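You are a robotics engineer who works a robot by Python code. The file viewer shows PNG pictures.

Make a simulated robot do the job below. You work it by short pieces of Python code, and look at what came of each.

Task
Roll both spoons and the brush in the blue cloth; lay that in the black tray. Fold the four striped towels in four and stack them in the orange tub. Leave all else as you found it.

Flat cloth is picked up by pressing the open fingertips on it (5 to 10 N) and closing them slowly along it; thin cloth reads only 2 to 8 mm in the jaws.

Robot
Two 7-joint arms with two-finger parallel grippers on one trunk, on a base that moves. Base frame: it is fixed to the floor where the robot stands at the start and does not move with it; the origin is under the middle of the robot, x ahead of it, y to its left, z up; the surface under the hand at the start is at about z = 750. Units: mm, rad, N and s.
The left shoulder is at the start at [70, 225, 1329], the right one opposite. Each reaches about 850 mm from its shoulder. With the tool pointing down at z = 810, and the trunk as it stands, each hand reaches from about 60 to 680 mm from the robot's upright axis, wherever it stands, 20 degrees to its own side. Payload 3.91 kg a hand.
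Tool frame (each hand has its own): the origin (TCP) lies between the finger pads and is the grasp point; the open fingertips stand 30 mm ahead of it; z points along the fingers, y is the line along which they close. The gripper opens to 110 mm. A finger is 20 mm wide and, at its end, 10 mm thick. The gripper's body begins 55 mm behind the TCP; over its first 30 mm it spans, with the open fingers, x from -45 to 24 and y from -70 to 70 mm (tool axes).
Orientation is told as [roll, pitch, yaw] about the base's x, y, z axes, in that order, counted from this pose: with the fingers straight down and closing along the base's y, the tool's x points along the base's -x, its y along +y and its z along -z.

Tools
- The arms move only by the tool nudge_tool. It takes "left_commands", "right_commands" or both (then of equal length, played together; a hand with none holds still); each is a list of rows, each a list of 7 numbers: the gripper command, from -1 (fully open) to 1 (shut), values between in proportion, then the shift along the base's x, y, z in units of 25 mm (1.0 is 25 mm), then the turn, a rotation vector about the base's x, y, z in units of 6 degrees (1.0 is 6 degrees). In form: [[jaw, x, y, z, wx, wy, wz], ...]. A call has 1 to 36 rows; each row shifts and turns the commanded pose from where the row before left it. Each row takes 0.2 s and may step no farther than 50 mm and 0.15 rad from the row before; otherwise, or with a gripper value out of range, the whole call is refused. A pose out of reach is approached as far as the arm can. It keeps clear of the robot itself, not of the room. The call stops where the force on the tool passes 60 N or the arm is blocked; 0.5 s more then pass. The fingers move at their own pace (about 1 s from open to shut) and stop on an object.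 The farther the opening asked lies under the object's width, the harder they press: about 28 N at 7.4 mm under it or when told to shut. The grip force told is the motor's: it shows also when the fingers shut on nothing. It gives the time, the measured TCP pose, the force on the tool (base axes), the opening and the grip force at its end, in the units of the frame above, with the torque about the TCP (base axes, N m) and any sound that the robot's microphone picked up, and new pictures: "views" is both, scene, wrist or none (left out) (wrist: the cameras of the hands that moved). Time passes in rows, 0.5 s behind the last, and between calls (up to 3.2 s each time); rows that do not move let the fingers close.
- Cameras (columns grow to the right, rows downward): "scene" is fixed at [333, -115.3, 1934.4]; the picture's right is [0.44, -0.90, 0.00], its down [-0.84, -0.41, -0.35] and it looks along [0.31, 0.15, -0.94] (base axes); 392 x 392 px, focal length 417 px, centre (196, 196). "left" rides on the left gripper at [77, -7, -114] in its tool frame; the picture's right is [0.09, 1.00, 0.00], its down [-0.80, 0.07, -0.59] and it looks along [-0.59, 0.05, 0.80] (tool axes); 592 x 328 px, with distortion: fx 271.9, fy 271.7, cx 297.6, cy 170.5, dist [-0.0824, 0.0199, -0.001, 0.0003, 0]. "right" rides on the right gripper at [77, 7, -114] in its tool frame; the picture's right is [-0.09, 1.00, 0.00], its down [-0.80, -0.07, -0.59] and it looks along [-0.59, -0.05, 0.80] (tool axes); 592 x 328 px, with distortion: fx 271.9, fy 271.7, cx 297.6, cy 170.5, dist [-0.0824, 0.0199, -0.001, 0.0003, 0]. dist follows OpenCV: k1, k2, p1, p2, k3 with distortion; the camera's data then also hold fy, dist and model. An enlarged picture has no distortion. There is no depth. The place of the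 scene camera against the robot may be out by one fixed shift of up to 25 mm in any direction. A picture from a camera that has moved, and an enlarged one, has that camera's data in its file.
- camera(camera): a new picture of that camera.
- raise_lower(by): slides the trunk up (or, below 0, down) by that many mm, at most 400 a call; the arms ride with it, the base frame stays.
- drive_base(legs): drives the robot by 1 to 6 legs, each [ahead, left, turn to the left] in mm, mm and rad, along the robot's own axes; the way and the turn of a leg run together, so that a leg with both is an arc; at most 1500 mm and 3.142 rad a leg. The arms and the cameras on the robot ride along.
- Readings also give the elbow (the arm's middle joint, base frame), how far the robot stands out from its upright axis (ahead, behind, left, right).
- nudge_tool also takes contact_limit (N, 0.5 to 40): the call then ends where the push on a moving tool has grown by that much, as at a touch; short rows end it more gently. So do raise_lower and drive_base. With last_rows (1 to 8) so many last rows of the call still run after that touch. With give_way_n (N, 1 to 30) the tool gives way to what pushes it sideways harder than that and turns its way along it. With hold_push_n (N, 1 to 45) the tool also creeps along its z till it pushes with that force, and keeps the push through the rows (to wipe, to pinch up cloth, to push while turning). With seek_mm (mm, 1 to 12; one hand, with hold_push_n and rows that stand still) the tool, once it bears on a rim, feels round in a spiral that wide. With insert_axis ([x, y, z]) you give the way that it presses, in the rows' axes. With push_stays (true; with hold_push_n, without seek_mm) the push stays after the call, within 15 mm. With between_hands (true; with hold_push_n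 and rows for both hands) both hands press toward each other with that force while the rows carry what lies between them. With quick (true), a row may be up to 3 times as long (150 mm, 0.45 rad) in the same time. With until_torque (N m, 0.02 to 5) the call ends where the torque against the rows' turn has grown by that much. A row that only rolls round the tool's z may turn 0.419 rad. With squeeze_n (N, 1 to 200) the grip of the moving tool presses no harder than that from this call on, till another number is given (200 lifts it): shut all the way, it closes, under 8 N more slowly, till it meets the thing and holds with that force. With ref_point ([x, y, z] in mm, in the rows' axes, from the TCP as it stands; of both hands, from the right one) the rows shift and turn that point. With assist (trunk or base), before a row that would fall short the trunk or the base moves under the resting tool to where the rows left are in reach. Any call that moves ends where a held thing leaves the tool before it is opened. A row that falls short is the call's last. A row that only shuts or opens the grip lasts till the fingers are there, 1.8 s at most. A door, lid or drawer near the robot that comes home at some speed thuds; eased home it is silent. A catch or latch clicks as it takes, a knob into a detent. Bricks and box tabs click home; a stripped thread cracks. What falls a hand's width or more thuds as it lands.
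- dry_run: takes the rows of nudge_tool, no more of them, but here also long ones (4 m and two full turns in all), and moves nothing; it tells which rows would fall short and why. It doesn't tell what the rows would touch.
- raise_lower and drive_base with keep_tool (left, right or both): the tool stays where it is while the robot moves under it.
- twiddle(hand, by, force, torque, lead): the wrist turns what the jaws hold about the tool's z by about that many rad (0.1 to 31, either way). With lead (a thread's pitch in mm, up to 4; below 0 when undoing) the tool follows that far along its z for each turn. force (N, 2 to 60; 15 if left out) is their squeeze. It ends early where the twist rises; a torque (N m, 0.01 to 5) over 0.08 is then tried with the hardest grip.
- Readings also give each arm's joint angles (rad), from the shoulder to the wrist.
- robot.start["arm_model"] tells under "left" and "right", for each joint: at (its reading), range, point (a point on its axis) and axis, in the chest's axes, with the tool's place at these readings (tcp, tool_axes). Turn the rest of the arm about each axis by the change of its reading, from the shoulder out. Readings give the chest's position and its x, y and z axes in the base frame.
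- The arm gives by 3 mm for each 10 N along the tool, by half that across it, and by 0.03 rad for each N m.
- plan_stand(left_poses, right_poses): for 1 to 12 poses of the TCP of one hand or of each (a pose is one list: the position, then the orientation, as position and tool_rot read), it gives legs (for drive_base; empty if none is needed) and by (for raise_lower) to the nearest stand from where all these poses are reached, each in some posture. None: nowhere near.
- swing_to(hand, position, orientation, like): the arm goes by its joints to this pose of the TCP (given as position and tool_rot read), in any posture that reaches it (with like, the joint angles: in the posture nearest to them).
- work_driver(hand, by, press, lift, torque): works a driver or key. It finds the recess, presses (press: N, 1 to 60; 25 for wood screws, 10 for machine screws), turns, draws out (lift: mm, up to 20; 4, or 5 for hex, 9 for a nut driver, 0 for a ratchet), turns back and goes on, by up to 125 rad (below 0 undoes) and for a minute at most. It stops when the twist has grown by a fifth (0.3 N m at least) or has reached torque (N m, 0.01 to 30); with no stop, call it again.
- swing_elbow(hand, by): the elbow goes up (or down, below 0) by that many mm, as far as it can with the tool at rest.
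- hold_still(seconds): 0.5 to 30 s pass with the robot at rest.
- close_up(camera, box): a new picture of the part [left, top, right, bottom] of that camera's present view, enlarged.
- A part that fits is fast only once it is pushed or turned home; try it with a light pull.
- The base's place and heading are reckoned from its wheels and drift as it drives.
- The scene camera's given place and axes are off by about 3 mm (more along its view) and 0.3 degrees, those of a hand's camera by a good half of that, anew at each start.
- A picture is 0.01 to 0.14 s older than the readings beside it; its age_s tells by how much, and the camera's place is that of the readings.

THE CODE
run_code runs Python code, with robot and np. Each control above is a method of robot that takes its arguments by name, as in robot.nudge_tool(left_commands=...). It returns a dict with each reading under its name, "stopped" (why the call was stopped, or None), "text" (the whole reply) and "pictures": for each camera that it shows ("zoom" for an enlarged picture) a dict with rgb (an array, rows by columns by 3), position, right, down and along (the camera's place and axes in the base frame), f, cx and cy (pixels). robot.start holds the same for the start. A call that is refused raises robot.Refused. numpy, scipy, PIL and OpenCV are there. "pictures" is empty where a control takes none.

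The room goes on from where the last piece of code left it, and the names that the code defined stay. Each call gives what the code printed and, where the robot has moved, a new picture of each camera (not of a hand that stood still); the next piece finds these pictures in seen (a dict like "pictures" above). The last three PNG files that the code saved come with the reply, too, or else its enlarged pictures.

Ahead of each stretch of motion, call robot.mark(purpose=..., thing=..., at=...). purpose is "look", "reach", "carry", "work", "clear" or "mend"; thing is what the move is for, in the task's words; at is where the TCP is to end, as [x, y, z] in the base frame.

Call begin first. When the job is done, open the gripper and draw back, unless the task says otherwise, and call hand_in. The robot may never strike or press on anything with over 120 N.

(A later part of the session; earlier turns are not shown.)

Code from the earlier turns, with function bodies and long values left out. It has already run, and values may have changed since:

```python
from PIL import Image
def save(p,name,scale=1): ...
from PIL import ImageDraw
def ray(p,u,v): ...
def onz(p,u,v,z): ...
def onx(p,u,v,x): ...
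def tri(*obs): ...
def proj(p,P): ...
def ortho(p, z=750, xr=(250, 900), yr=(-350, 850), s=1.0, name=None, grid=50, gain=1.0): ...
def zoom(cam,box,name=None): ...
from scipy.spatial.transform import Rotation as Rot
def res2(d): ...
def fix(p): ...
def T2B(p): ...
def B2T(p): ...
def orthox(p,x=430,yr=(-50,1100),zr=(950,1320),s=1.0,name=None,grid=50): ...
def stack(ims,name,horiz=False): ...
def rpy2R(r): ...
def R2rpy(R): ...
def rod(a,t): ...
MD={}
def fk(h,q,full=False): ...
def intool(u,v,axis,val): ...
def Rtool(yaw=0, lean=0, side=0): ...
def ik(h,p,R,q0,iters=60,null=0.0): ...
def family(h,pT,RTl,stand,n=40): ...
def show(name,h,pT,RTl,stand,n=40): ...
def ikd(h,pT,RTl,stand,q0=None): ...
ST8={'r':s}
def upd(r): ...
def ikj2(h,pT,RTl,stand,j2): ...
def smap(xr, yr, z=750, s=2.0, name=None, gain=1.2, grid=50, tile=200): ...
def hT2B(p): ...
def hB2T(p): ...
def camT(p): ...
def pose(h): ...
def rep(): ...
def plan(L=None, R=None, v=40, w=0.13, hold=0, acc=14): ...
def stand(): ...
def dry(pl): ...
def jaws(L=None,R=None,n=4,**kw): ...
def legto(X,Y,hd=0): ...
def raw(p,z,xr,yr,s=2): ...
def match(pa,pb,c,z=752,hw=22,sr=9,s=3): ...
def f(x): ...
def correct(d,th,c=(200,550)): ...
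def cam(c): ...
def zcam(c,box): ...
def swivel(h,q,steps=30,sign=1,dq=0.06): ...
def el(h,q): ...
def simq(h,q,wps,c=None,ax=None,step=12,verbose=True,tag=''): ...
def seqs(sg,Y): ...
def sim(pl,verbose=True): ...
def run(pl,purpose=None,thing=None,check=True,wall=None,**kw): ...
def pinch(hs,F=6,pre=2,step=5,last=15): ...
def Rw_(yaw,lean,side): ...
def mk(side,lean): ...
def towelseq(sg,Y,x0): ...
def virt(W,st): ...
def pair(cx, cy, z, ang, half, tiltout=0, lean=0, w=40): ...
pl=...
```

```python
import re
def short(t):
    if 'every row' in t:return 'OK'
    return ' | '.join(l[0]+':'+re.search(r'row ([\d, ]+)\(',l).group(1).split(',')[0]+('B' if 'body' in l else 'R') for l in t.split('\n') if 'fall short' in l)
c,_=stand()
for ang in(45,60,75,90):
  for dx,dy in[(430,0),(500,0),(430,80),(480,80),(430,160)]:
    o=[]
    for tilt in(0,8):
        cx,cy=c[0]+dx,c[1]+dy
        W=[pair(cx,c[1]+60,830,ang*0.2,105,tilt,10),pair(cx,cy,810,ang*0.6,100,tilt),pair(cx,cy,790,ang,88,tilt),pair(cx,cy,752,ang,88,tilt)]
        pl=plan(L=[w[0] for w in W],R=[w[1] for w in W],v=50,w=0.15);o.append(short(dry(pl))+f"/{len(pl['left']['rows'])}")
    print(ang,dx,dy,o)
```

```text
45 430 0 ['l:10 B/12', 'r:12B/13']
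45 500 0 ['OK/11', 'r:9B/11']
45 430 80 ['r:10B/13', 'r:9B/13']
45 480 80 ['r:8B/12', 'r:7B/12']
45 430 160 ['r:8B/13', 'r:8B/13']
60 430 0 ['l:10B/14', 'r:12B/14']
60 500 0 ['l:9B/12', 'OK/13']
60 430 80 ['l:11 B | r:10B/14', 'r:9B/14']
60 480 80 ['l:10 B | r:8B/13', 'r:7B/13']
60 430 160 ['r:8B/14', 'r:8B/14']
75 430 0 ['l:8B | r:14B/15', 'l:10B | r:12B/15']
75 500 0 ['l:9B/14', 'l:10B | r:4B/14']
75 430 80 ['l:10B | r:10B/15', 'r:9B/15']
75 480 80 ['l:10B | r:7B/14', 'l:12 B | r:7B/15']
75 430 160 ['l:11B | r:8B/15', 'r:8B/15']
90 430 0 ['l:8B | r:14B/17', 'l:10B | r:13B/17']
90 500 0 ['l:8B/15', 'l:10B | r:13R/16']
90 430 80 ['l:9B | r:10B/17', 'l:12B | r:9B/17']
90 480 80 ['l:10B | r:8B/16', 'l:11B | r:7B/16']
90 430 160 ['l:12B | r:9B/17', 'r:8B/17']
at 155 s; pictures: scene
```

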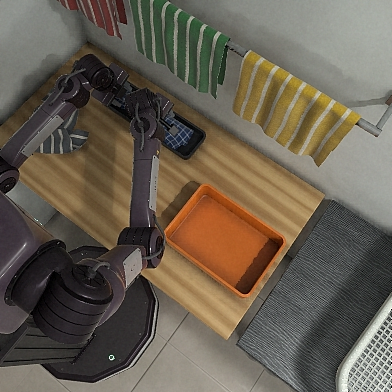

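```python
def segd(a,b,c_,d):
    t=np.linspace(0,1,12)[:,None];return np.linalg.norm((a+(b-a)*t)[:,None]-(c_+(d-c_)*t)[None],axis=2).min()
def caps(h,q):
    p,Rr,P,Ax=fk(h,q,True)
    return [(P[2],P[3],55),(P[3]-Ax[3]*30,P[3]+Ax[3]*30,50),(P[3],P[4],42),(P[4]-Ax[4]*25,P[4]+Ax[4]*25,45),(P[5]-Ax[5]*25,P[5]+Ax[5]*25,48),(P[5],p-Rr[:,2]*100,42),
            (p+Rr@[-10,-25,-85],p+Rr@[-10,25,-85],40),(p+Rr@[77,0,-114],p+Rr@[30,0,-114],20),(p-Rr[:,2]*55,p+Rr[:,2]*20,22)]
def clear(ql,qr): return min(segd(a,b,c_,d)-r1-r2 for a,b,r1 in caps('left',ql) for c_,d,r2 in caps('right',qr))
print('now',clear(np.array(ST8['r']['left_joint angles']),np.array(ST8['r']['right_joint angles'])))
QO=np.array([1.27,0.3,-1.83,1.3,-1.2,-0.2,0.])
def track(ql,qr,W,cv,hd=0,tag=''):
    ax=Rot.from_euler('z',hd,degrees=True).as_matrix();cv=np.array(cv,float)
    for wl,wr in W:
        ql,ol=simq('left',ql,[wl[:2]],cv,ax,verbose=False);qr,orr=simq('right',qr,[wr[:2]],cv,ax,verbose=False)
        print(tag,'err',round(ol[0][0]),round(orr[0][0]),'mg',round(ol[0][1],2),round(orr[0][1],2),'clr',round(clear(ql,qr)),'Lel',round(ol[0][3]),ql.round(2),qr.round(2))
    return ql,qr
for cv in[(-300,340,1250),(-260,340,1250),(-260,400,1280)]:
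    print(cv);cv=np.array(cv,float)
    wl,wr=pair(175,480,790,90,88)
    ql,_,_=ik('left',wl[0]+[0,0,30]-cv,wl[1],np.array([-.3,.1,-.1,2,0,-1.6,0]));qr,_,_=ik('right',wr[0]+[0,0,30]-cv,wr[1],QO)
    ql,qr=track(ql,qr,[pair(175,480,790,90,88),pair(175,480,752,90,88),pair(175,480,820,90,88),pair(190,420,820,45,88),pair(230,cv[1],820,0,88)],cv)
```

```text
now 29.158776326271465
(-300, 340, 1250)
 err 0 71 mg 0.21 0.0 clr 19 Lel 578 [-0.13  0.06 -0.29  1.93  0.1  -1.79  0.2 ] [ 1.56 -0.4  -2.57  0.78 -0.61  0.61 -0.03]
 err 0 80 mg 0.24 0.0 clr 20 Lel 578 [-0.15  0.05 -0.29  1.84  0.1  -1.69  0.19] [ 1.45 -0.4  -2.57  0.7  -0.63  0.56 -0.08]
 err 0 66 mg 0.13 0.0 clr 20 Lel 579 [-0.11  0.06 -0.29  2.    0.1  -1.88  0.21] [ 1.65 -0.4  -2.57  0.83 -0.6   0.66  0.02]
 err 0 0 mg 0.13 0.01 clr 34 Lel 576 [-0.   -0.06 -0.16  1.86 -0.19 -1.88 -0.45] [ 1.64 -0.19 -2.4   0.96 -0.87  0.51  0.52]
 err 0 0 mg 0.13 0.19 clr 39 Lel 543 [ 0.37 -0.16 -0.13  1.39 -0.45 -1.81 -0.96] [ 1.65  0.21 -2.21  1.29 -0.98  0.24  1.13]
(-260, 340, 1250)
 err 0 274 mg 0.23 0.0 clr 36 Lel 591 [-0.26  0.11 -0.32  2.05  0.1  -1.78  0.24] [ 1.39 -0.4  -2.28  0.58 -1.47  0.64 -0.57]
 err 0 336 mg 0.26 0.0 clr 31 Lel 591 [-0.27  0.1  -0.31  1.95  0.1  -1.67  0.23] [ 1.35 -0.4  -2.38  0.6  -1.47  0.75 -0.55]
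 err 0 223 mg 0.14 0.0 clr 42 Lel 592 [-0.23  0.11 -0.32  2.12  0.1  -1.87  0.24] [ 1.42 -0.4  -2.19  0.58 -1.47  0.55 -0.58]
 err 0 0 mg 0.13 0.01 clr 66 Lel 589 [-0.13 -0.03 -0.19  2.   -0.16 -1.88 -0.45] [ 1.43  0.01 -1.86  1.06 -1.25  0.02  0.28]
 err 0 0 mg 0.12 0.15 clr 41 Lel 551 [ 0.23 -0.15 -0.16  1.57 -0.42 -1.85 -0.98] [ 1.36  0.39 -1.72  1.4  -1.31 -0.15  1.  ]
(-260, 400, 1280)
 err 0 0 mg 0.3 0.01 clr 61 Lel 651 [-0.18  0.12 -0.51  1.91  0.13 -1.7   0.39] [ 1.26 -0.39 -2.01  0.41 -1.17  0.16 -0.67]
 err 0 95 mg 0.33 0.0 clr 42 Lel 650 [-0.19  0.1  -0.5   1.81  0.13 -1.6   0.38] [ 1.19 -0.4  -2.29  0.37 -1.14  0.41 -0.59]
 err 0 0 mg 0.22 0.02 clr 53 Lel 652 [-0.16  0.12 -0.52  1.98  0.13 -1.79  0.4 ] [ 1.38 -0.32 -2.07  0.64 -1.16  0.24 -0.52]
 err 0 0 mg 0.21 0.13 clr 75 Lel 650 [-0.09 -0.01 -0.35  1.87 -0.18 -1.8  -0.26] [ 1.36  0.18 -1.83  1.15 -1.22 -0.06  0.2 ]
 err 0 0 mg 0.21 0.18 clr 43 Lel 612 [ 0.23 -0.13 -0.16  1.5  -0.49 -1.77 -0.91] [ 1.28  0.38 -1.69  1.33 -1.29 -0.21  0.94]
at 155 s; pictures: none, as the robot has not moved
```

```python
def side2(x,yc,z,lean,half=102,w=0): return ((np.array([x,yc+half,z],float),Rtool(-90,lean),w),(np.array([x,yc-half,z],float),Rtool(90,lean),w))
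cv=np.array([-295,485,1253.]);yc=493
ql=np.array(ST8['r']['left_joint angles']);qr=np.array(ST8['r']['right_joint angles'])
ql,qr=track(ql,qr,[side2(300,yc+30,900,60),side2(375,yc,1000,122),side2(424,yc,1056,128),side2(300,yc,1080,100)],cv,tag='rail')
cv2=cv+[0,0,180]
ql,qr=track(ql,qr,[side2(200,yc,1250,60),side2(100,yc,1215,35),side2(78,485,1150,28),side2(300,485,925,35),side2(98,485,765,50),side2(80,485,830,30)],cv2,tag='fold')
cv3=cv+[0,0,-10]
wl,wr=pair(180,485,790,90,88)
ql,_,_=ik('left',wl[0]+[0,0,30]-cv3,wl[1],ql);qr,_,_=ik('right',wr[0]+[0,0,30]-cv3,wr[1],QO)
ql,qr=track(ql,qr,[pair(180,485,790,90,88),pair(180,485,752,90,88),pair(180,485,810,90,88),pair(190,485,810,45,88),pair(230,465,810,0,88)],cv3,tag='2nd')
```

```text
rail err 0 0 mg 0.43 0.38 clr 72 Lel 794 [ 0.04  0.32 -0.55  1.86  0.44 -0.8  -1.34] [ 0.8   0.6  -1.5   1.77  0.47 -1.11 -0.49]
rail err 0 0 mg 0.45 0.0 clr 72 Lel 795 [ 0.32  0.05 -0.64  1.08  0.8   0.61 -1.16] [ 0.73  0.13 -1.64  0.72  1.47 -0.15 -0.57]
rail err 0 0 mg 0.38 0.01 clr 76 Lel 711 [ 0.51 -0.02 -0.58  0.9   0.77  0.69 -1.14] [ 0.83 -0.04 -1.55  0.36  1.41 -0.05 -0.4 ]
rail err 0 0 mg 0.44 0.04 clr 60 Lel 795 [ 0.1   0.33 -0.72  1.95  0.77 -0.21 -1.5 ] [ 0.87  0.59 -1.69  1.84  1.43 -0.63 -1.17]
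fold err 0 0 mg 0.0 0.0 clr -25 Lel 796 [ 0.01 -0.31 -0.65  2.35  1.45 -0.87 -2.85] [ 0.01 -0.32 -0.69  2.32  1.45 -0.83 -2.83]
fold err 107 106 mg 0.0 0.0 clr -14 Lel 582 [-0.43 -0.4  -0.79  2.51  1.47 -0.71 -3.  ] [-0.45 -0.4  -0.84  2.51  1.47 -0.67 -2.99]
fold err 87 86 mg 0.0 0.0 clr -10 Lel 581 [-0.51 -0.4  -0.73  2.47  1.47 -0.78 -3.  ] [-0.51 -0.4  -0.73  2.46  1.47 -0.77 -2.98]
fold err 0 0 mg 0.0 0.0 clr 41 Lel 595 [ 0.13 -0.39 -0.02  1.35  0.51 -0.77 -2.12] [ 0.13 -0.39 -0.01  1.35  0.51 -0.77 -2.12]
fold err 0 0 mg 0.0 0.0 clr 60 Lel 617 [-0.4  -0.32  0.03  1.22  0.06  0.06 -1.88] [-0.4  -0.32  0.04  1.22  0.06  0.06 -1.88]
fold err 0 0 mg 0.0 0.0 clr 56 Lel 611 [-0.52 -0.4  -0.1   1.66  0.34 -0.57 -2.06] [-0.52 -0.4  -0.09  1.66  0.34 -0.57 -2.06]
2nd err 0 0 mg 0.0 0.26 clr 55 Lel 725 [ 0.42  0.11 -1.15  1.58  1.37 -2.01 -0.25] [ 1.38 -0.12 -1.94  0.68 -1.21  0.15 -0.71]
2nd err 0 0 mg 0.03 0.2 clr 51 Lel 719 [ 0.31  0.01 -1.03  1.45  1.43 -1.84 -0.42] [ 1.3  -0.2  -2.01  0.51 -1.15  0.19 -0.77]
2nd err 0 0 mg 0.0 0.23 clr 57 Lel 731 [ 0.38  0.13 -1.08  1.67  1.17 -2.01 -0.09] [ 1.42 -0.09 -1.91  0.75 -1.24  0.14 -0.69]
2nd err 0 0 mg 0.0 0.16 clr 61 Lel 741 [ 0.26  0.15 -0.79  1.71  0.92 -1.94 -0.92] [ 1.36  0.19 -1.71  1.02 -1.31 -0.08  0.05]
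2nd err 0 0 mg 0.07 0.09 clr 38 Lel 737 [ 0.4  -0.08 -0.47  1.37  0.53 -1.8  -1.63] [ 1.28  0.38 -1.57  1.21 -1.38 -0.22  0.81]
at 155 s; pictures: none, as the robot has not moved
```

```python
def R3(h,lean,psi=0,side=0):
    # psi>0: hand yawed inward about the vertical
    sg=1 if h=='right' else -1
    return Rot.from_euler('z',sg*psi,degrees=True).as_matrix()@Rtool(90*sg,lean,sg*side)
def greedy(h,q,wps,cv,j2=0.2,verbose=True):
    out=[];lo,hi=MD[h]['rng'].T
    for tip,leans,psis in wps:
        best=None
        for l in leans:
            for ps in psis:
                q2,o=simq(h,q,[(tip,R3(h,l,ps))],cv,None,step=30,verbose=False);E,mg=o[0][:2]
                cost=E*0.3+max(0,0.25-mg)*8+3*(q2[1]-j2)**2+0.5*q2[4]**2+(ps/40)**2+0.3*(q2[2]+0.3)**2
                if best is None or cost<best[0]:best=(cost,l,ps,q2,E,mg,o[0][3])
        q=best[3];out.append((tip,best[1],best[2]))
        if verbose:print(np.round(tip),'lean',best[1],'psi',best[2],'err',round(best[4]),'mg',round(best[5],2),'elY',round(best[6]),q.round(2))
    return q,out
for zt in(1330,1390):
    print('trunk',zt);Y=490+108
    q=np.array(ST8['r']['left_joint angles'])
    q,_=greedy('left',q,[((330,Y,940),(70,),(0,10,20)),((380,Y,1005),(122,),(0,10,20)),((424,Y,1056),(126,),(0,10,20)),((345,Y,1110),(90,100,110),(0,10,20,30)),((290,Y,1215),(40,55,70,85),(0,10,20,30))],np.array([-205,490,zt]))
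    q,_=greedy('left',q,[((75,Y,1150),(30,45,60,75),(0,10,20,30)),((300,Y,925),(30,45,60),(0,10,20)),((200,Y,860),(35,50),(0,10,20)),((98,Y,765),(45,55),(0,8))],np.array([-395,490,zt]))
```

```text
trunk 1330
[330 598 940] lean 70 psi 10 err 0 mg 0.43 elY 775 [-0.28  0.23 -0.42  1.89  0.26 -0.35 -1.47]
[ 380  598 1005] lean 122 psi 10 err 0 mg 0.46 elY 775 [ 0.01  0.06 -0.4   1.22  0.35  0.89 -1.36]
[ 424  598 1056] lean 126 psi 10 err 0 mg 0.44 elY 724 [ 0.14  0.04 -0.38  1.19  0.33  0.86 -1.36]
[ 345  598 1110] lean 90 psi 10 err 0 mg 0.38 elY 784 [-0.24  0.26 -0.42  2.13  0.31 -0.27 -1.52]
[ 290  598 1215] lean 85 psi 0 err 0 mg 0.06 elY 774 [-0.23 -0.05 -0.68  2.46  0.81 -0.54 -2.22]
[  75  598 1150] lean 75 psi 0 err 0 mg 0.05 elY 694 [-0.35 -0.03 -0.71  2.46  0.87 -0.56 -2.24]
[300 598 925] lean 60 psi 10 err 0 mg 0.13 elY 717 [ 0.23 -0.02 -0.22  1.37  0.02 -0.56 -1.53]
[200 598 860] lean 50 psi 10 err 0 mg 0.39 elY 714 [-0.02  0.01 -0.26  1.56  0.08 -0.67 -1.56]
[ 98 598 765] lean 55 psi 8 err 0 mg 0.43 elY 721 [-0.28  0.04 -0.32  1.49  0.18 -0.25 -1.55]
trunk 1390
[330 598 940] lean 70 psi 10 err 0 mg 0.43 elY 764 [-0.26  0.19 -0.41  1.7   0.24 -0.19 -1.46]
[ 380  598 1005] lean 122 psi 20 err 0 mg 0.48 elY 766 [ 0.13  0.07 -0.38  0.9   0.18  1.12 -1.32]
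[ 424  598 1056] lean 126 psi 10 err 0 mg 0.37 elY 723 [ 0.22 -0.04 -0.31  0.89  0.27  1.07 -1.39]
[ 345  598 1110] lean 90 psi 10 err 0 mg 0.4 elY 770 [-0.28  0.21 -0.39  1.99  0.26 -0.09 -1.51]
[ 290  598 1215] lean 85 psi 0 err 0 mg 0.15 elY 763 [-0.38  0.01 -0.59  2.37  0.62 -0.38 -2.01]
[  75  598 1150] lean 75 psi 0 err 0 mg 0.15 elY 711 [-0.48  0.02 -0.6   2.35  0.65 -0.43 -2.  ]
[300 598 925] lean 60 psi 10 err 0 mg 0.24 elY 717 [ 0.26 -0.01 -0.24  1.17  0.03 -0.38 -1.51]
[200 598 860] lean 50 psi 10 err 0 mg 0.4 elY 715 [ 0.02  0.02 -0.27  1.36  0.07 -0.51 -1.52]
[ 98 598 765] lean 45 psi 8 err 0 mg 0.41 elY 715 [-0.16  0.01 -0.32  1.29  0.16 -0.35 -1.53]
at 155 s; pictures: none, as the robot has not moved
```

```python
pl=plan(L=[((345,640,840),R3('left',40,4),60),((320,598,835),R3('left',72,10),70)],R=[((345,455,842),R3('right',40,4),62),((320,388,835),R3('right',72,12),70)],v=35)
sim(pl);print(dry(pl))
run(pl,'reach','green towel');
r=upd(robot.raise_lower(by=135));rep()
smap((280,500),(380,800),z=770,s=2.4,grid=20,name='a.png')
save(cam('left'),'b.png',1.6);save(cam('right'),'c.png',1.6)
```

```text
left rows 10 maxerr 0.3 margin 0.42 elbowY 705.0 768.0 elbowZmin 954.0 qend [-0.3   0.26 -0.42  1.82  0.24 -0.21 -1.43]
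right rows 10 maxerr 0.3 margin 0.33 elbowY 72.0 286.0 elbowZmin 988.0 qend [ 0.68  0.71 -1.82  1.73  1.   -0.63 -0.71]
every row is in reach
t 160.4 stopped None chestT [-205.  472. 1388.]
left tip [320.2 598.5 968.8] z [ 0.94 -0.17 -0.31] F [1.2, 1.5, -2.5] w 70.8 g 0.1 el [-220.  758. 1104.] q [-0.32  0.23 -0.38  1.82  0.2  -0.2  -1.46]
right tip [321.6 389.2 969.5] z [ 0.93  0.19 -0.31] F [-2.2, -0.9, 0.4] w 69.6 g 0.2 el [   9.   71. 1193.] q [ 0.64  0.71 -1.77  1.74  1.   -0.62 -0.75]
Traceback (most recent call last):
  File "code65", line 6, in <module>
    smap((280,500),(380,800),z=770,s=2.4,grid=20,name='a.png')
    ~~~~^^^^^^^^^^^^^^^^^^^^^^^^^^^^^^^^^^^^^^^^^^^^^^^^^^^^^^
  File "code17", line 9, in smap
    return ortho(p,z=z,xr=xr,yr=yr,s=s,name=name,gain=gain,grid=grid)
  File "code2", line 36, in ortho
    im=cv2.remap(p['rgb'],uv[...,0]-0.5,uv[...,1]-0.5,cv2.INTER_CUBIC)
       ^^^^^^^^^
AttributeError: 'numpy.ndarray' object has no attribute 'remap'. Did you mean: 'real'?
at 160 s; pictures: scene, right, left, 272_zoom.png
```

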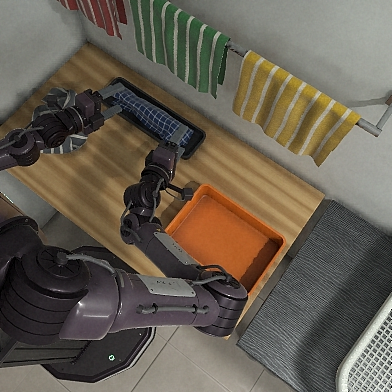

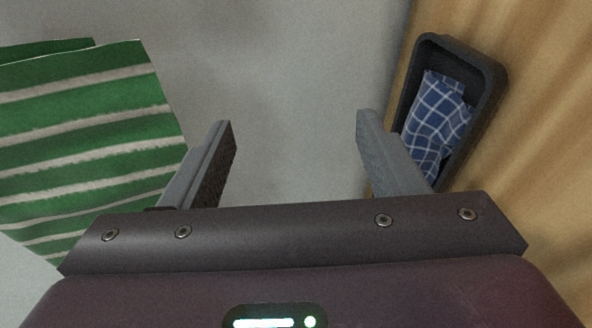

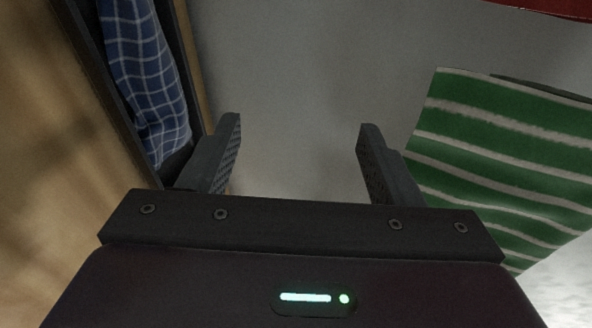

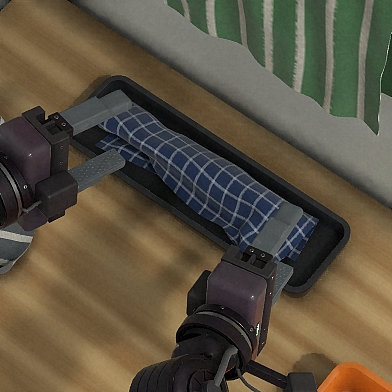

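```python
import cv2
gl=zcam('left',[370,40,592,240]);gr=zcam('right',[20,10,242,210]);gs=zcam('scene',[125,20,235,110])
def gridsave(p,name,s=2,step=20,gain=1.2):
    I=Image.fromarray(np.clip(p['rgb']*gain,0,255).astype(np.uint8));I=I.resize((int(I.width*s),int(I.height*s)),Image.LANCZOS);D=ImageDraw.Draw(I,'RGBA')
    for u in range(0,p['rgb'].shape[1],step):
        D.line([(u*s,0),(u*s,I.height)],fill=(255,255,255,35))
        if u%40==0:D.text((u*s+2,2),str(u),fill=(255,255,0,255))
    for v in range(0,p['rgb'].shape[0],step):
        D.line([(0,v*s),(I.width,v*s)],fill=(255,255,255,35))
        if v%40==0:D.text((2,v*s),str(v),fill=(255,255,0,255))
    I.save(name)
gridsave(gl,'a.png');gridsave(gr,'b.png');gridsave(gs,'c.png')
```

```text
at 160 s; pictures: a.png, b.png, c.png
```

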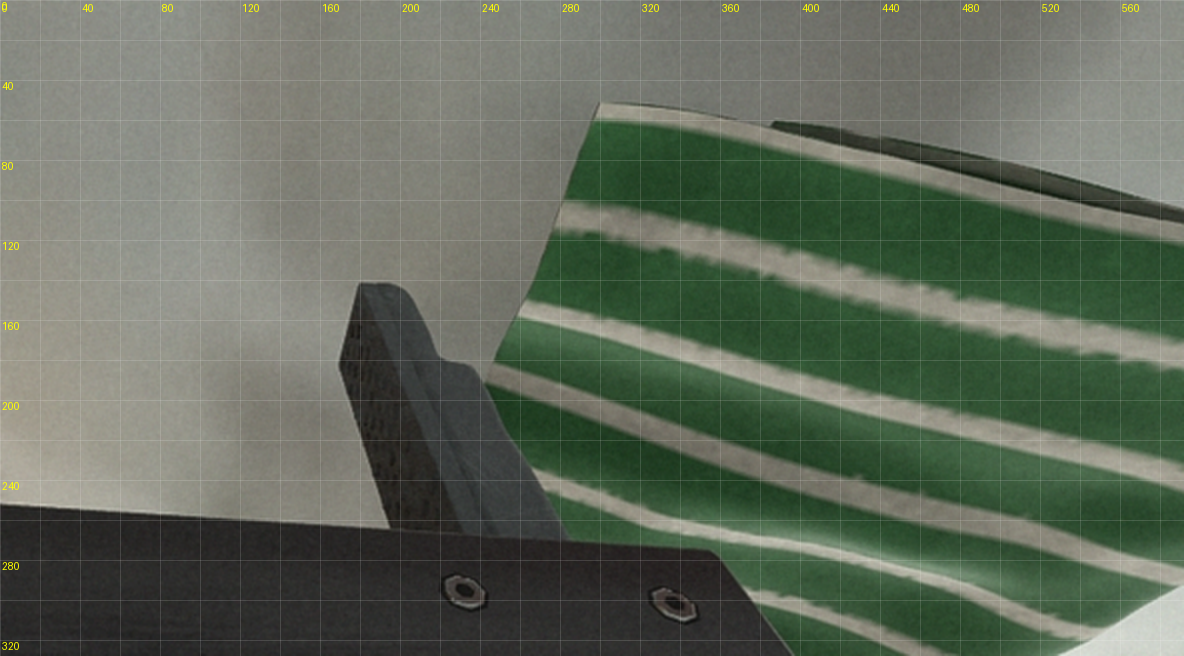

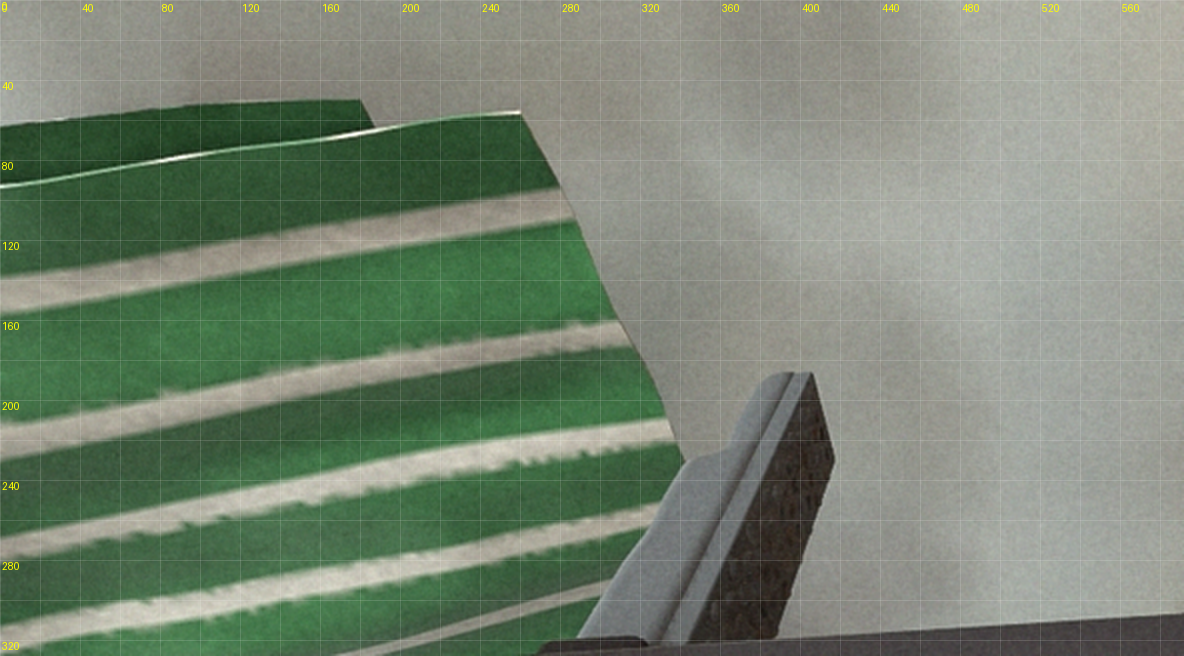

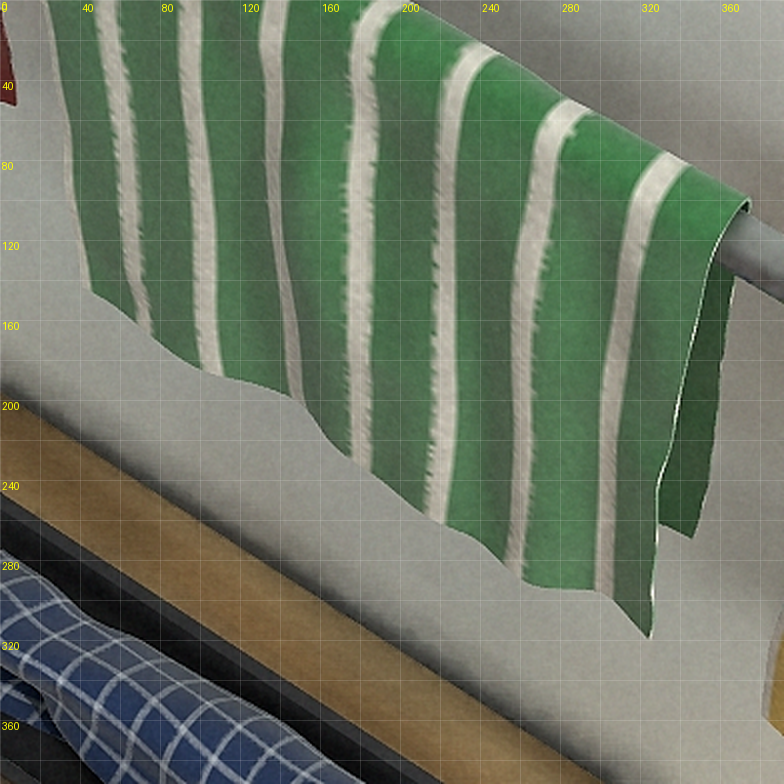

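```python
for nm,a,b in[('Lcorner',(gl,299.5,51),(gs,44,145)),('L1',(gl,279.5,108),(gs,73,167)),('L2',(gl,260,154),(gs,106,187)),('L3',(gl,244.5,186),(gs,148,200)),
              ('Rcorner',(gr,260,56),(gs,325,318)),('R1',(gr,283.5,101),(gs,302,297)),('R2',(gr,313,167),(gs,257,288)),('R3',(gr,334.5,215),(gs,217,260)),('back R',(gr,180,50),(gs,346,268))]:
    print(nm,tri(a,b))
c,_=stand()
for h,Y in(('left',600),('right',386)):
    q=np.array(ST8['r'][h+'_joint angles'])
    q,_=greedy(h,q,[((385,Y,1012),(120,),(0,10,20,30)),((428,Y,1056),(124,),(0,10,20,30)),((350,Y,1110),(90,100,110),(0,10,20,30)),((295,Y,1210),(55,70,85),(0,10,20,30))],c)
    q,_=greedy(h,q,[((75,Y,1150),(45,60,75),(0,10,20,30)),((300,Y,925),(30,45,60),(0,10,20)),((200,Y,860),(35,50),(0,10,20)),((98,Y,765),(45,55),(0,8))],c+[-190,0,0])
```

```text
Lcorner (array([ 420.7,  612. , 1047.5]), [0.5, 0.5])
L1 (array([ 417.5,  581.8, 1049. ]), [0.5, 0.5])
L2 (array([ 417.5,  550.9, 1049.5]), [1.0, 1.0])
L3 (array([ 425.8,  518.7, 1050.5]), [1.5, 1.5])
Rcorner (array([ 422.7,  359. , 1051.9]), [1.3, 1.3])
R1 (array([ 427.3,  382.3, 1051.3]), [1.1, 1.1])
R2 (array([ 415.6,  413.7, 1048.6]), [0.2, 0.2])
R3 (array([ 417.4,  450. , 1048.8]), [0.6, 0.6])
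back R (array([ 442.8,  358.3, 1087.8]), [1.2, 1.2])
[ 385  600 1012] lean 120 psi 10 err 0 mg 0.43 elY 757 [ 0.07  0.03 -0.32  1.01  0.27  1.01 -1.37]
[ 428  600 1056] lean 124 psi 10 err 0 mg 0.41 elY 698 [ 0.19  0.01 -0.3   0.96  0.26  1.   -1.36]
[ 350  600 1110] lean 90 psi 10 err 0 mg 0.44 elY 766 [-0.28  0.25 -0.35  1.99  0.24 -0.1  -1.46]
[ 295  600 1210] lean 85 psi 0 err 0 mg 0.14 elY 758 [-0.37  0.07 -0.52  2.38  0.57 -0.41 -1.91]
[  75  600 1150] lean 75 psi 0 err 0 mg 0.13 elY 712 [-0.49  0.08 -0.54  2.39  0.62 -0.47 -1.94]
[300 600 925] lean 60 psi 10 err 0 mg 0.21 elY 720 [ 0.26  0.04 -0.24  1.19 -0.01 -0.39 -1.45]
[200 600 860] lean 50 psi 10 err 0 mg 0.45 elY 714 [ 0.02  0.07 -0.27  1.38  0.03 -0.51 -1.46]
[ 98 600 765] lean 45 psi 8 err 0 mg 0.47 elY 715 [-0.17  0.07 -0.32  1.32  0.13 -0.36 -1.48]
[ 385  386 1012] lean 120 psi 10 err 0 mg 0.0 elY 298 [ 0.4  -0.12 -0.95  0.33  1.39  0.77 -0.41]
[ 428  386 1056] lean 124 psi 10 err 0 mg 0.1 elY 303 [ 0.5  -0.14 -0.83  0.33  1.29  0.86 -0.48]
[ 350  386 1110] lean 110 psi 0 err 0 mg 0.0 elY 255 [ 0.48  0.41 -1.53  1.46  1.47 -0.11 -1.04]
[ 295  386 1210] lean 55 psi 10 err 0 mg 0.03 elY 134 [ 0.23  0.44 -0.65  2.39  0.39 -1.47 -1.32]
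[  75  386 1150] lean 45 psi 20 err 0 mg 0.12 elY 235 [-0.09  0.07 -0.41  2.39  0.31 -1.49 -1.82]
[300 386 925] lean 45 psi 0 err 0 mg 0.21 elY 302 [ 0.39 -0.17 -0.26  1.09  0.33 -0.71 -1.61]
[200 386 860] lean 50 psi 10 err 0 mg 0.25 elY 297 [ 0.02 -0.07 -0.25  1.34  0.11 -0.5  -1.62]
[ 98 386 765] lean 55 psi 8 err 0 mg 0.34 elY 271 [-0.19 -0.06 -0.29  1.2   0.17 -0.07 -1.6 ]
at 160 s; pictures: none, as the robot has not moved
```

```python
c,_=stand();Y=384
for l1 in(112,116):
  for ps in(10,20):
    q=np.array(ST8['r']['right_joint angles']);print(l1,ps)
    q,_=simq('right',q,[((392,Y,1035),R3('right',l1-3,ps)),((427,Y,1072),R3('right',l1,ps)),((350,Y,1120),R3('right',90,ps+5)),((295,Y,1205),R3('right',70,ps+5))],c,None)
    q,_=simq('right',q,[((75,Y,1135),R3('right',65,ps+5)),((290,Y,920),R3('right',50,10)),((98,Y,765),R3('right',48,5))],c+[-190,0,0],None)
```

```text
112 10
 right [ 392  384 1035] err 0 mg 0.07 elY 72 167 el [  20.  167. 1147.] [ 0.59  0.34 -1.73  1.02  1.4  -0.11 -0.58]
 right [ 427  384 1072] err 0 mg 0.08 elY 167 169 el [  38.  169. 1159.] [ 0.67  0.33 -1.7   1.    1.36 -0.11 -0.56]
 right [ 350  384 1120] err 0 mg 0.13 elY 45 148 el [  19.   45. 1233.] [ 0.81  0.8  -1.79  1.91  1.11 -0.48 -0.85]
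 right [ 295  384 1205] err 0 mg 0.08 elY -10 39 el [ -10.  -10. 1306.] [ 1.    1.1  -1.53  2.43  0.33 -1.06 -0.44]
 right [  75  384 1135] err 0 mg 0.09 elY -9 1 el [-1.940e+02  1.000e+00  1.283e+03] [ 0.93  1.03 -1.77  2.39  0.75 -1.01 -0.76]
 right [290 384 920] err 0 mg 0.16 elY 2 132 el [-113.  132. 1216.] [ 0.89  0.46 -1.46  1.19 -0.11 -0.6  -0.14]
 right [ 98 384 765] err 0 mg 0.77 elY 121 137 el [-180.  137. 1153.] [ 0.58  0.44 -1.79  1.22  0.47 -0.72 -0.19]
112 20
 right [ 392  384 1035] err 0 mg 0.15 elY 70 141 el [  22.  141. 1159.] [ 0.62  0.43 -1.74  1.06  1.31  0.03 -0.46]
 right [ 427  384 1072] err 0 mg 0.16 elY 142 145 el [  39.  145. 1170.] [ 0.69  0.41 -1.71  1.03  1.27  0.03 -0.43]
 right [ 350  384 1120] err 0 mg 0.22 elY 21 124 el [  12.   21. 1263.] [ 0.9   0.92 -1.84  1.92  0.92 -0.32 -0.67]
 right [ 295  384 1205] err 0 mg 0.09 elY -29 13 el [ -30.  -29. 1348.] [ 1.23  1.24 -1.67  2.42  0.07 -0.78 -0.2 ]
 right [  75  384 1135] err 0 mg 0.09 elY -29 -25 el [-219.  -25. 1326.] [ 1.09  1.2  -1.8   2.4   0.33 -0.78 -0.44]
 right [290 384 920] err 0 mg 0.15 elY -21 132 el [ -97.  132. 1238.] [ 1.    0.46 -1.63  1.19 -0.12 -0.58  0.03]
 right [ 98 384 765] err 0 mg 0.6 elY 123 141 el [-156.  141. 1168.] [ 0.69  0.42 -1.96  1.23  0.44 -0.77 -0.02]
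116 10
 right [ 392  384 1035] err 0 mg 0.02 elY 72 189 el [  17.  189. 1139.] [ 0.57  0.26 -1.71  0.87  1.45 -0.05 -0.52]
 right [ 427  384 1072] err 0 mg 0.03 elY 189 193 el [  36.  193. 1151.] [ 0.64  0.25 -1.68  0.85  1.41 -0.04 -0.49]
 right [ 350  384 1120] err 0 mg 0.08 elY 46 167 el [  20.   46. 1234.] [ 0.82  0.8  -1.8   1.91  1.12 -0.48 -0.84]
 right [ 295  384 1205] err 0 mg 0.08 elY -10 39 el [  -9.  -10. 1307.] [ 1.01  1.1  -1.54  2.43  0.33 -1.06 -0.44]
 right [  75  384 1135] err 0 mg 0.09 elY -9 1 el [-1.930e+02  1.000e+00  1.284e+03] [ 0.94  1.02 -1.78  2.39  0.75 -1.01 -0.76]
 right [290 384 920] err 0 mg 0.16 elY 2 132 el [-112.  132. 1217.] [ 0.89  0.46 -1.47  1.19 -0.11 -0.59 -0.13]
 right [ 98 384 765] err 0 mg 0.77 elY 121 137 el [-178.  137. 1154.] [ 0.59  0.44 -1.8   1.22  0.47 -0.72 -0.19]
116 20
 right [ 392  384 1035] err 0 mg 0.09 elY 70 164 el [  19.  164. 1148.] [ 0.59  0.35 -1.72  0.91  1.38  0.09 -0.4 ]
 right [ 427  384 1072] err 0 mg 0.1 elY 165 169 el [  37.  169. 1159.] [ 0.66  0.33 -1.69  0.88  1.34  0.1  -0.37]
 right [ 350  384 1120] err 0 mg 0.16 elY 21 144 el [  13.   21. 1264.] [ 0.92  0.92 -1.86  1.92  0.93 -0.32 -0.66]
 right [ 295  384 1205] err 0 mg 0.09 elY -29 14 el [ -30.  -29. 1349.] [ 1.25  1.24 -1.68  2.42  0.08 -0.78 -0.2 ]
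 right [  75  384 1135] err 0 mg 0.09 elY -29 -25 el [-218.  -25. 1327.] [ 1.11  1.2  -1.82  2.4   0.33 -0.78 -0.43]
 right [290 384 920] err 0 mg 0.15 elY -21 132 el [ -96.  132. 1240.] [ 1.01  0.46 -1.65  1.19 -0.12 -0.58  0.04]
 right [ 98 384 765] err 0 mg 0.59 elY 123 142 el [-154.  142. 1169.] [ 0.7   0.42 -1.97  1.23  0.43 -0.77 -0.01]
at 160 s; pictures: none, as the robot has not moved
```

```python
pl=plan(L=[((375,592,1022),R3('left',112,10),70),((420.5,590,1070),R3('left',117,10),70,18)],R=[((378,382,1022),R3('right',107,14),70),((426.5,381,1073),R3('right',113,14),70,18)],v=30)
sim(pl);run(pl,'reach','green towel');rep()
```

```text
left rows 11 maxerr 0.3 margin 0.46 elbowY 709.0 757.0 elbowZmin 1088.0 qend [ 0.09  0.06 -0.36  1.21  0.25  0.74 -1.4 ]
right rows 11 maxerr 0.3 margin 0.09 elbowY 72.0 159.0 elbowZmin 1152.0 qend [ 0.67  0.38 -1.7   1.02  1.35 -0.05 -0.5 ]
t 163.1 stopped None chestT [-204.  472. 1388.]
left tip [ 420.7  589.9 1070.5] z [ 0.88 -0.15  0.45] F [2.9, 0.6, -1.4] w 70.8 g 0.1 el [-103.  712. 1090.] q [ 0.07  0.06 -0.37  1.24  0.26  0.73 -1.39]
right tip [ 426.2  380.8 1073.8] z [0.89 0.22 0.39] F [-3.0, -2.2, 0.4] w 69.6 g 0.0 el [  13.  153. 1145.] q [ 0.54  0.4  -1.44  1.11  1.22  0.14 -0.63]
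at 163 s; pictures: scene, right, left
```

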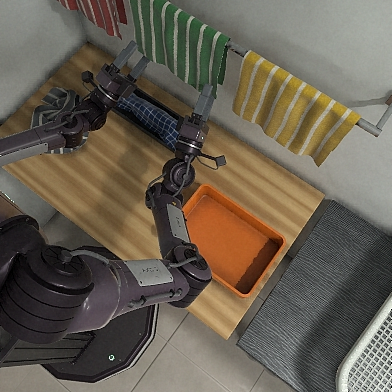

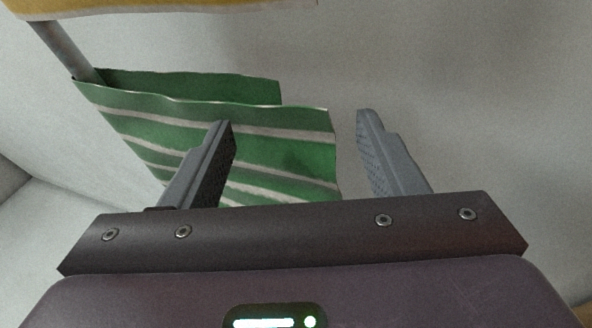

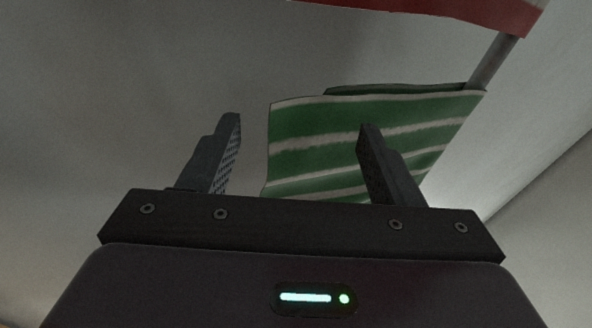

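```python
r=jaws(L=[55,40,25,0,0,0],R=[55,40,25,0,0,0],squeeze_n=200);rep()
save(zoom('left',[200,50,440,190]),'b.png',1.4);save(zoom('right',[160,50,400,190]),'c.png',1.4)
```

```text
t 166.7 stopped None chestT [-204.  472. 1388.]
left tip [ 420.7  590.4 1070.7] z [ 0.88 -0.16  0.46] F [3.0, 0.7, -1.5] w 2.0 g 27.4 el [-102.  712. 1090.] q [ 0.07  0.07 -0.37  1.24  0.26  0.74 -1.39]
right tip [ 425.7  380.9 1072.8] z [0.89 0.22 0.39] F [-3.4, -1.5, 0.5] w 2.4 g 27.9 el [  13.  151. 1145.] q [ 0.53  0.4  -1.44  1.11  1.22  0.14 -0.63]
at 167 s; pictures: scene, right, left, b.png, c.png
```

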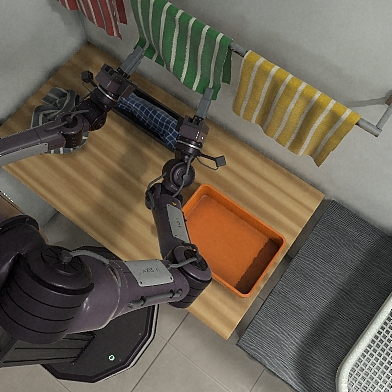

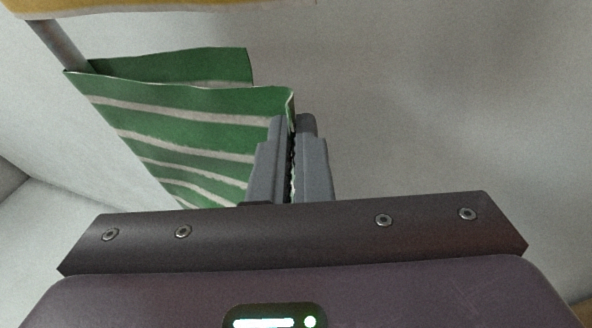

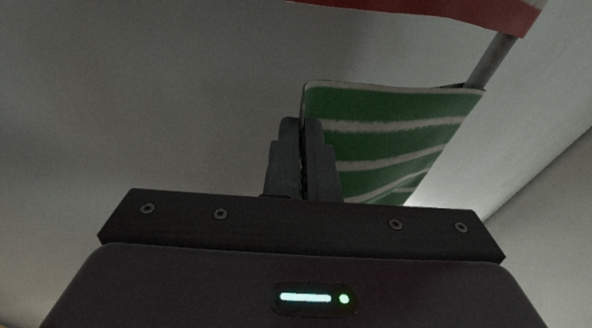

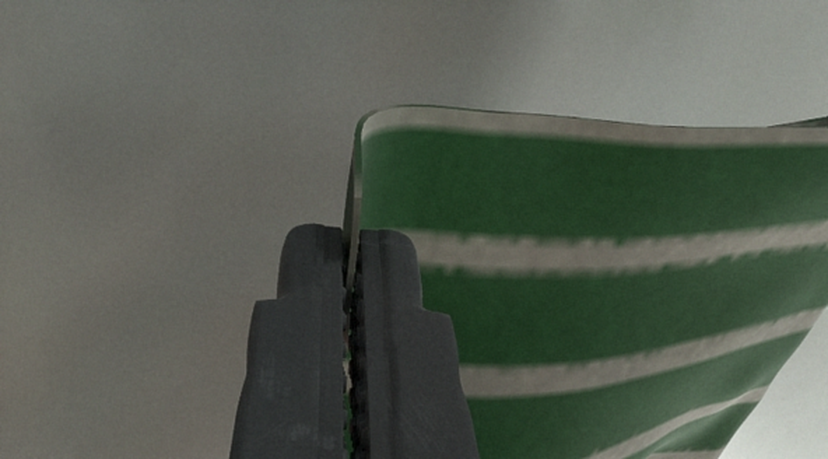

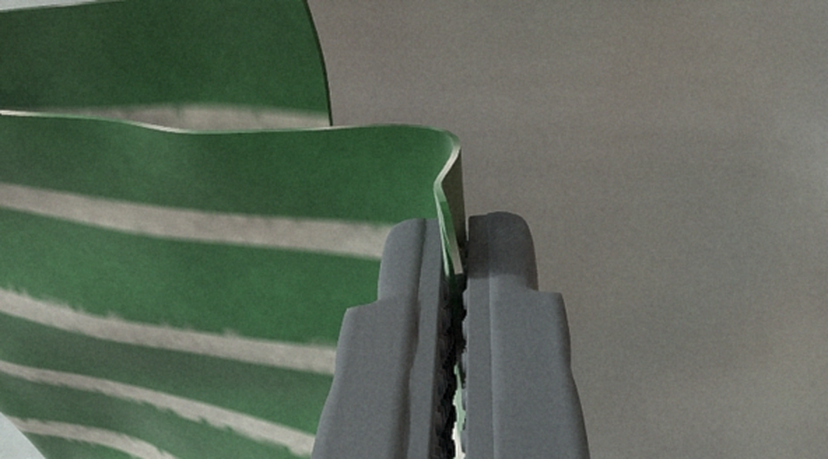

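```python
pl=plan(L=[((355,591,1115),R3('left',95,8),0),((295,592,1208),R3('left',82,3),0)],R=[((355,380,1115),R3('right',92,12),0),((295,379,1208),R3('right',74,10),0)],v=30)
sim(pl);run(pl,'carry','green towel')
robot.mark(purpose='carry',thing='green towel',at=hT2B([100,485,1208]).round().tolist())
r=upd(robot.drive_base(legs=[[-195,0,0]]));rep()
r=robot.camera(camera='scene');save(r['pictures']['scene'],'a.png',2.5)
stack([Image.fromarray(cam('left')['rgb']),Image.fromarray(cam('right')['rgb'])],'b.png')
```

```text
left rows 9 maxerr 0.1 margin 0.13 elbowY 710.0 748.0 elbowZmin 1089.0 qend [-0.34  0.07 -0.52  2.39  0.53 -0.52 -1.91]
right rows 9 maxerr 0.1 margin 0.11 elbowY 31.0 155.0 elbowZmin 1145.0 qend [ 0.62  0.88 -1.37  2.41  1.07 -1.01 -1.26]
t 172.9 stopped None chestT [-404.  468. 1387.]
left tip [  97.   587.9 1208.4] z [ 0.99 -0.05 -0.14] F [0.9, 0.3, -1.8] w 2.0 g 27.9 el [-369.  792. 1105.] q [-0.15  0.38 -0.72  2.38  0.83 -0.58 -1.77]
right tip [  97.4  375.2 1208.8] z [ 0.95  0.17 -0.27] F [-0.7, -0.4, -0.3] w 2.4 g 28.4 el [-206.   29. 1220.] q [ 0.61  0.88 -1.38  2.42  1.09 -1.   -1.29]
at 175 s; pictures: scene, right, left, a.png, b.png
```

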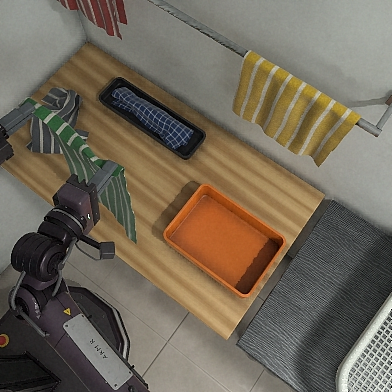

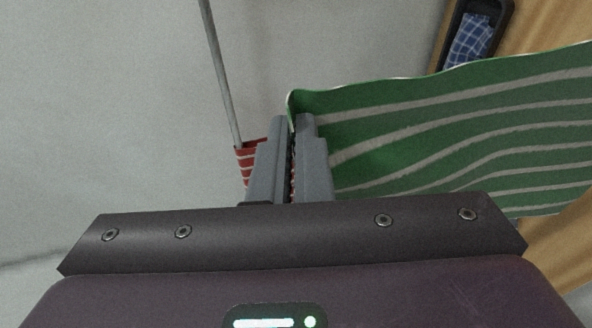

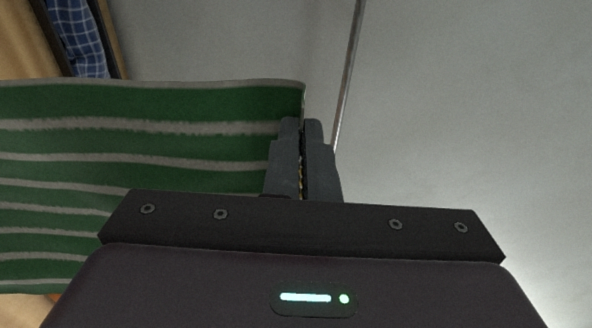

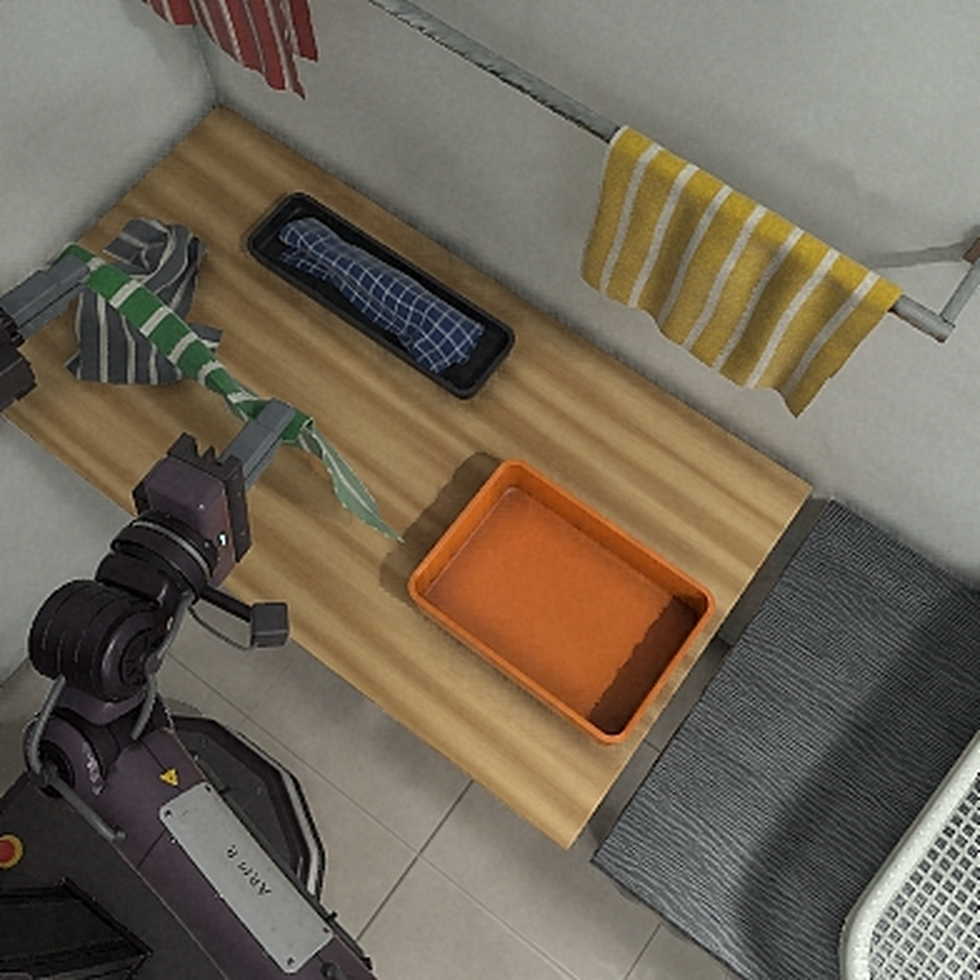

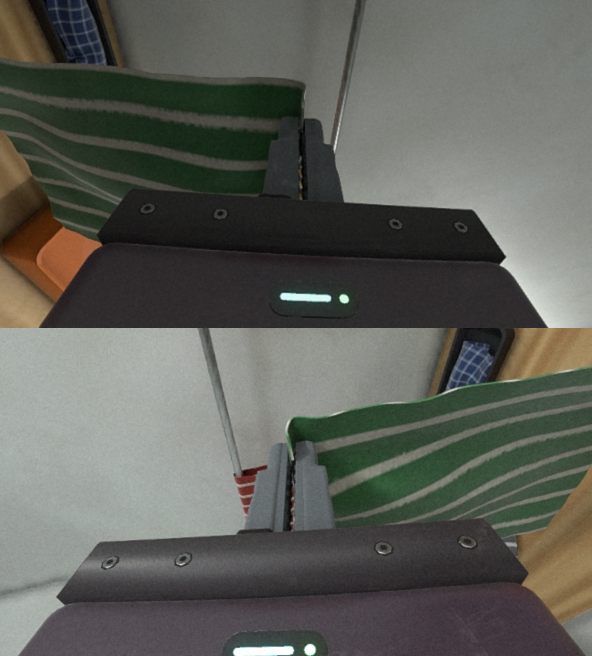

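```python
smap((320,480),(400,790),z=770,s=2.8,grid=0,name='a.png',gain=1.4)
ims=[]
for i in range(4):
    r=upd(robot.hold_still(seconds=0.5));ims.append(Image.fromarray(zoom('scene',[10,80,200,270])['rgb']))
stack(ims,'b.png',True);print(r['time'])
```

```text
181.1
at 181 s; pictures: scene, a.png, b.png
```

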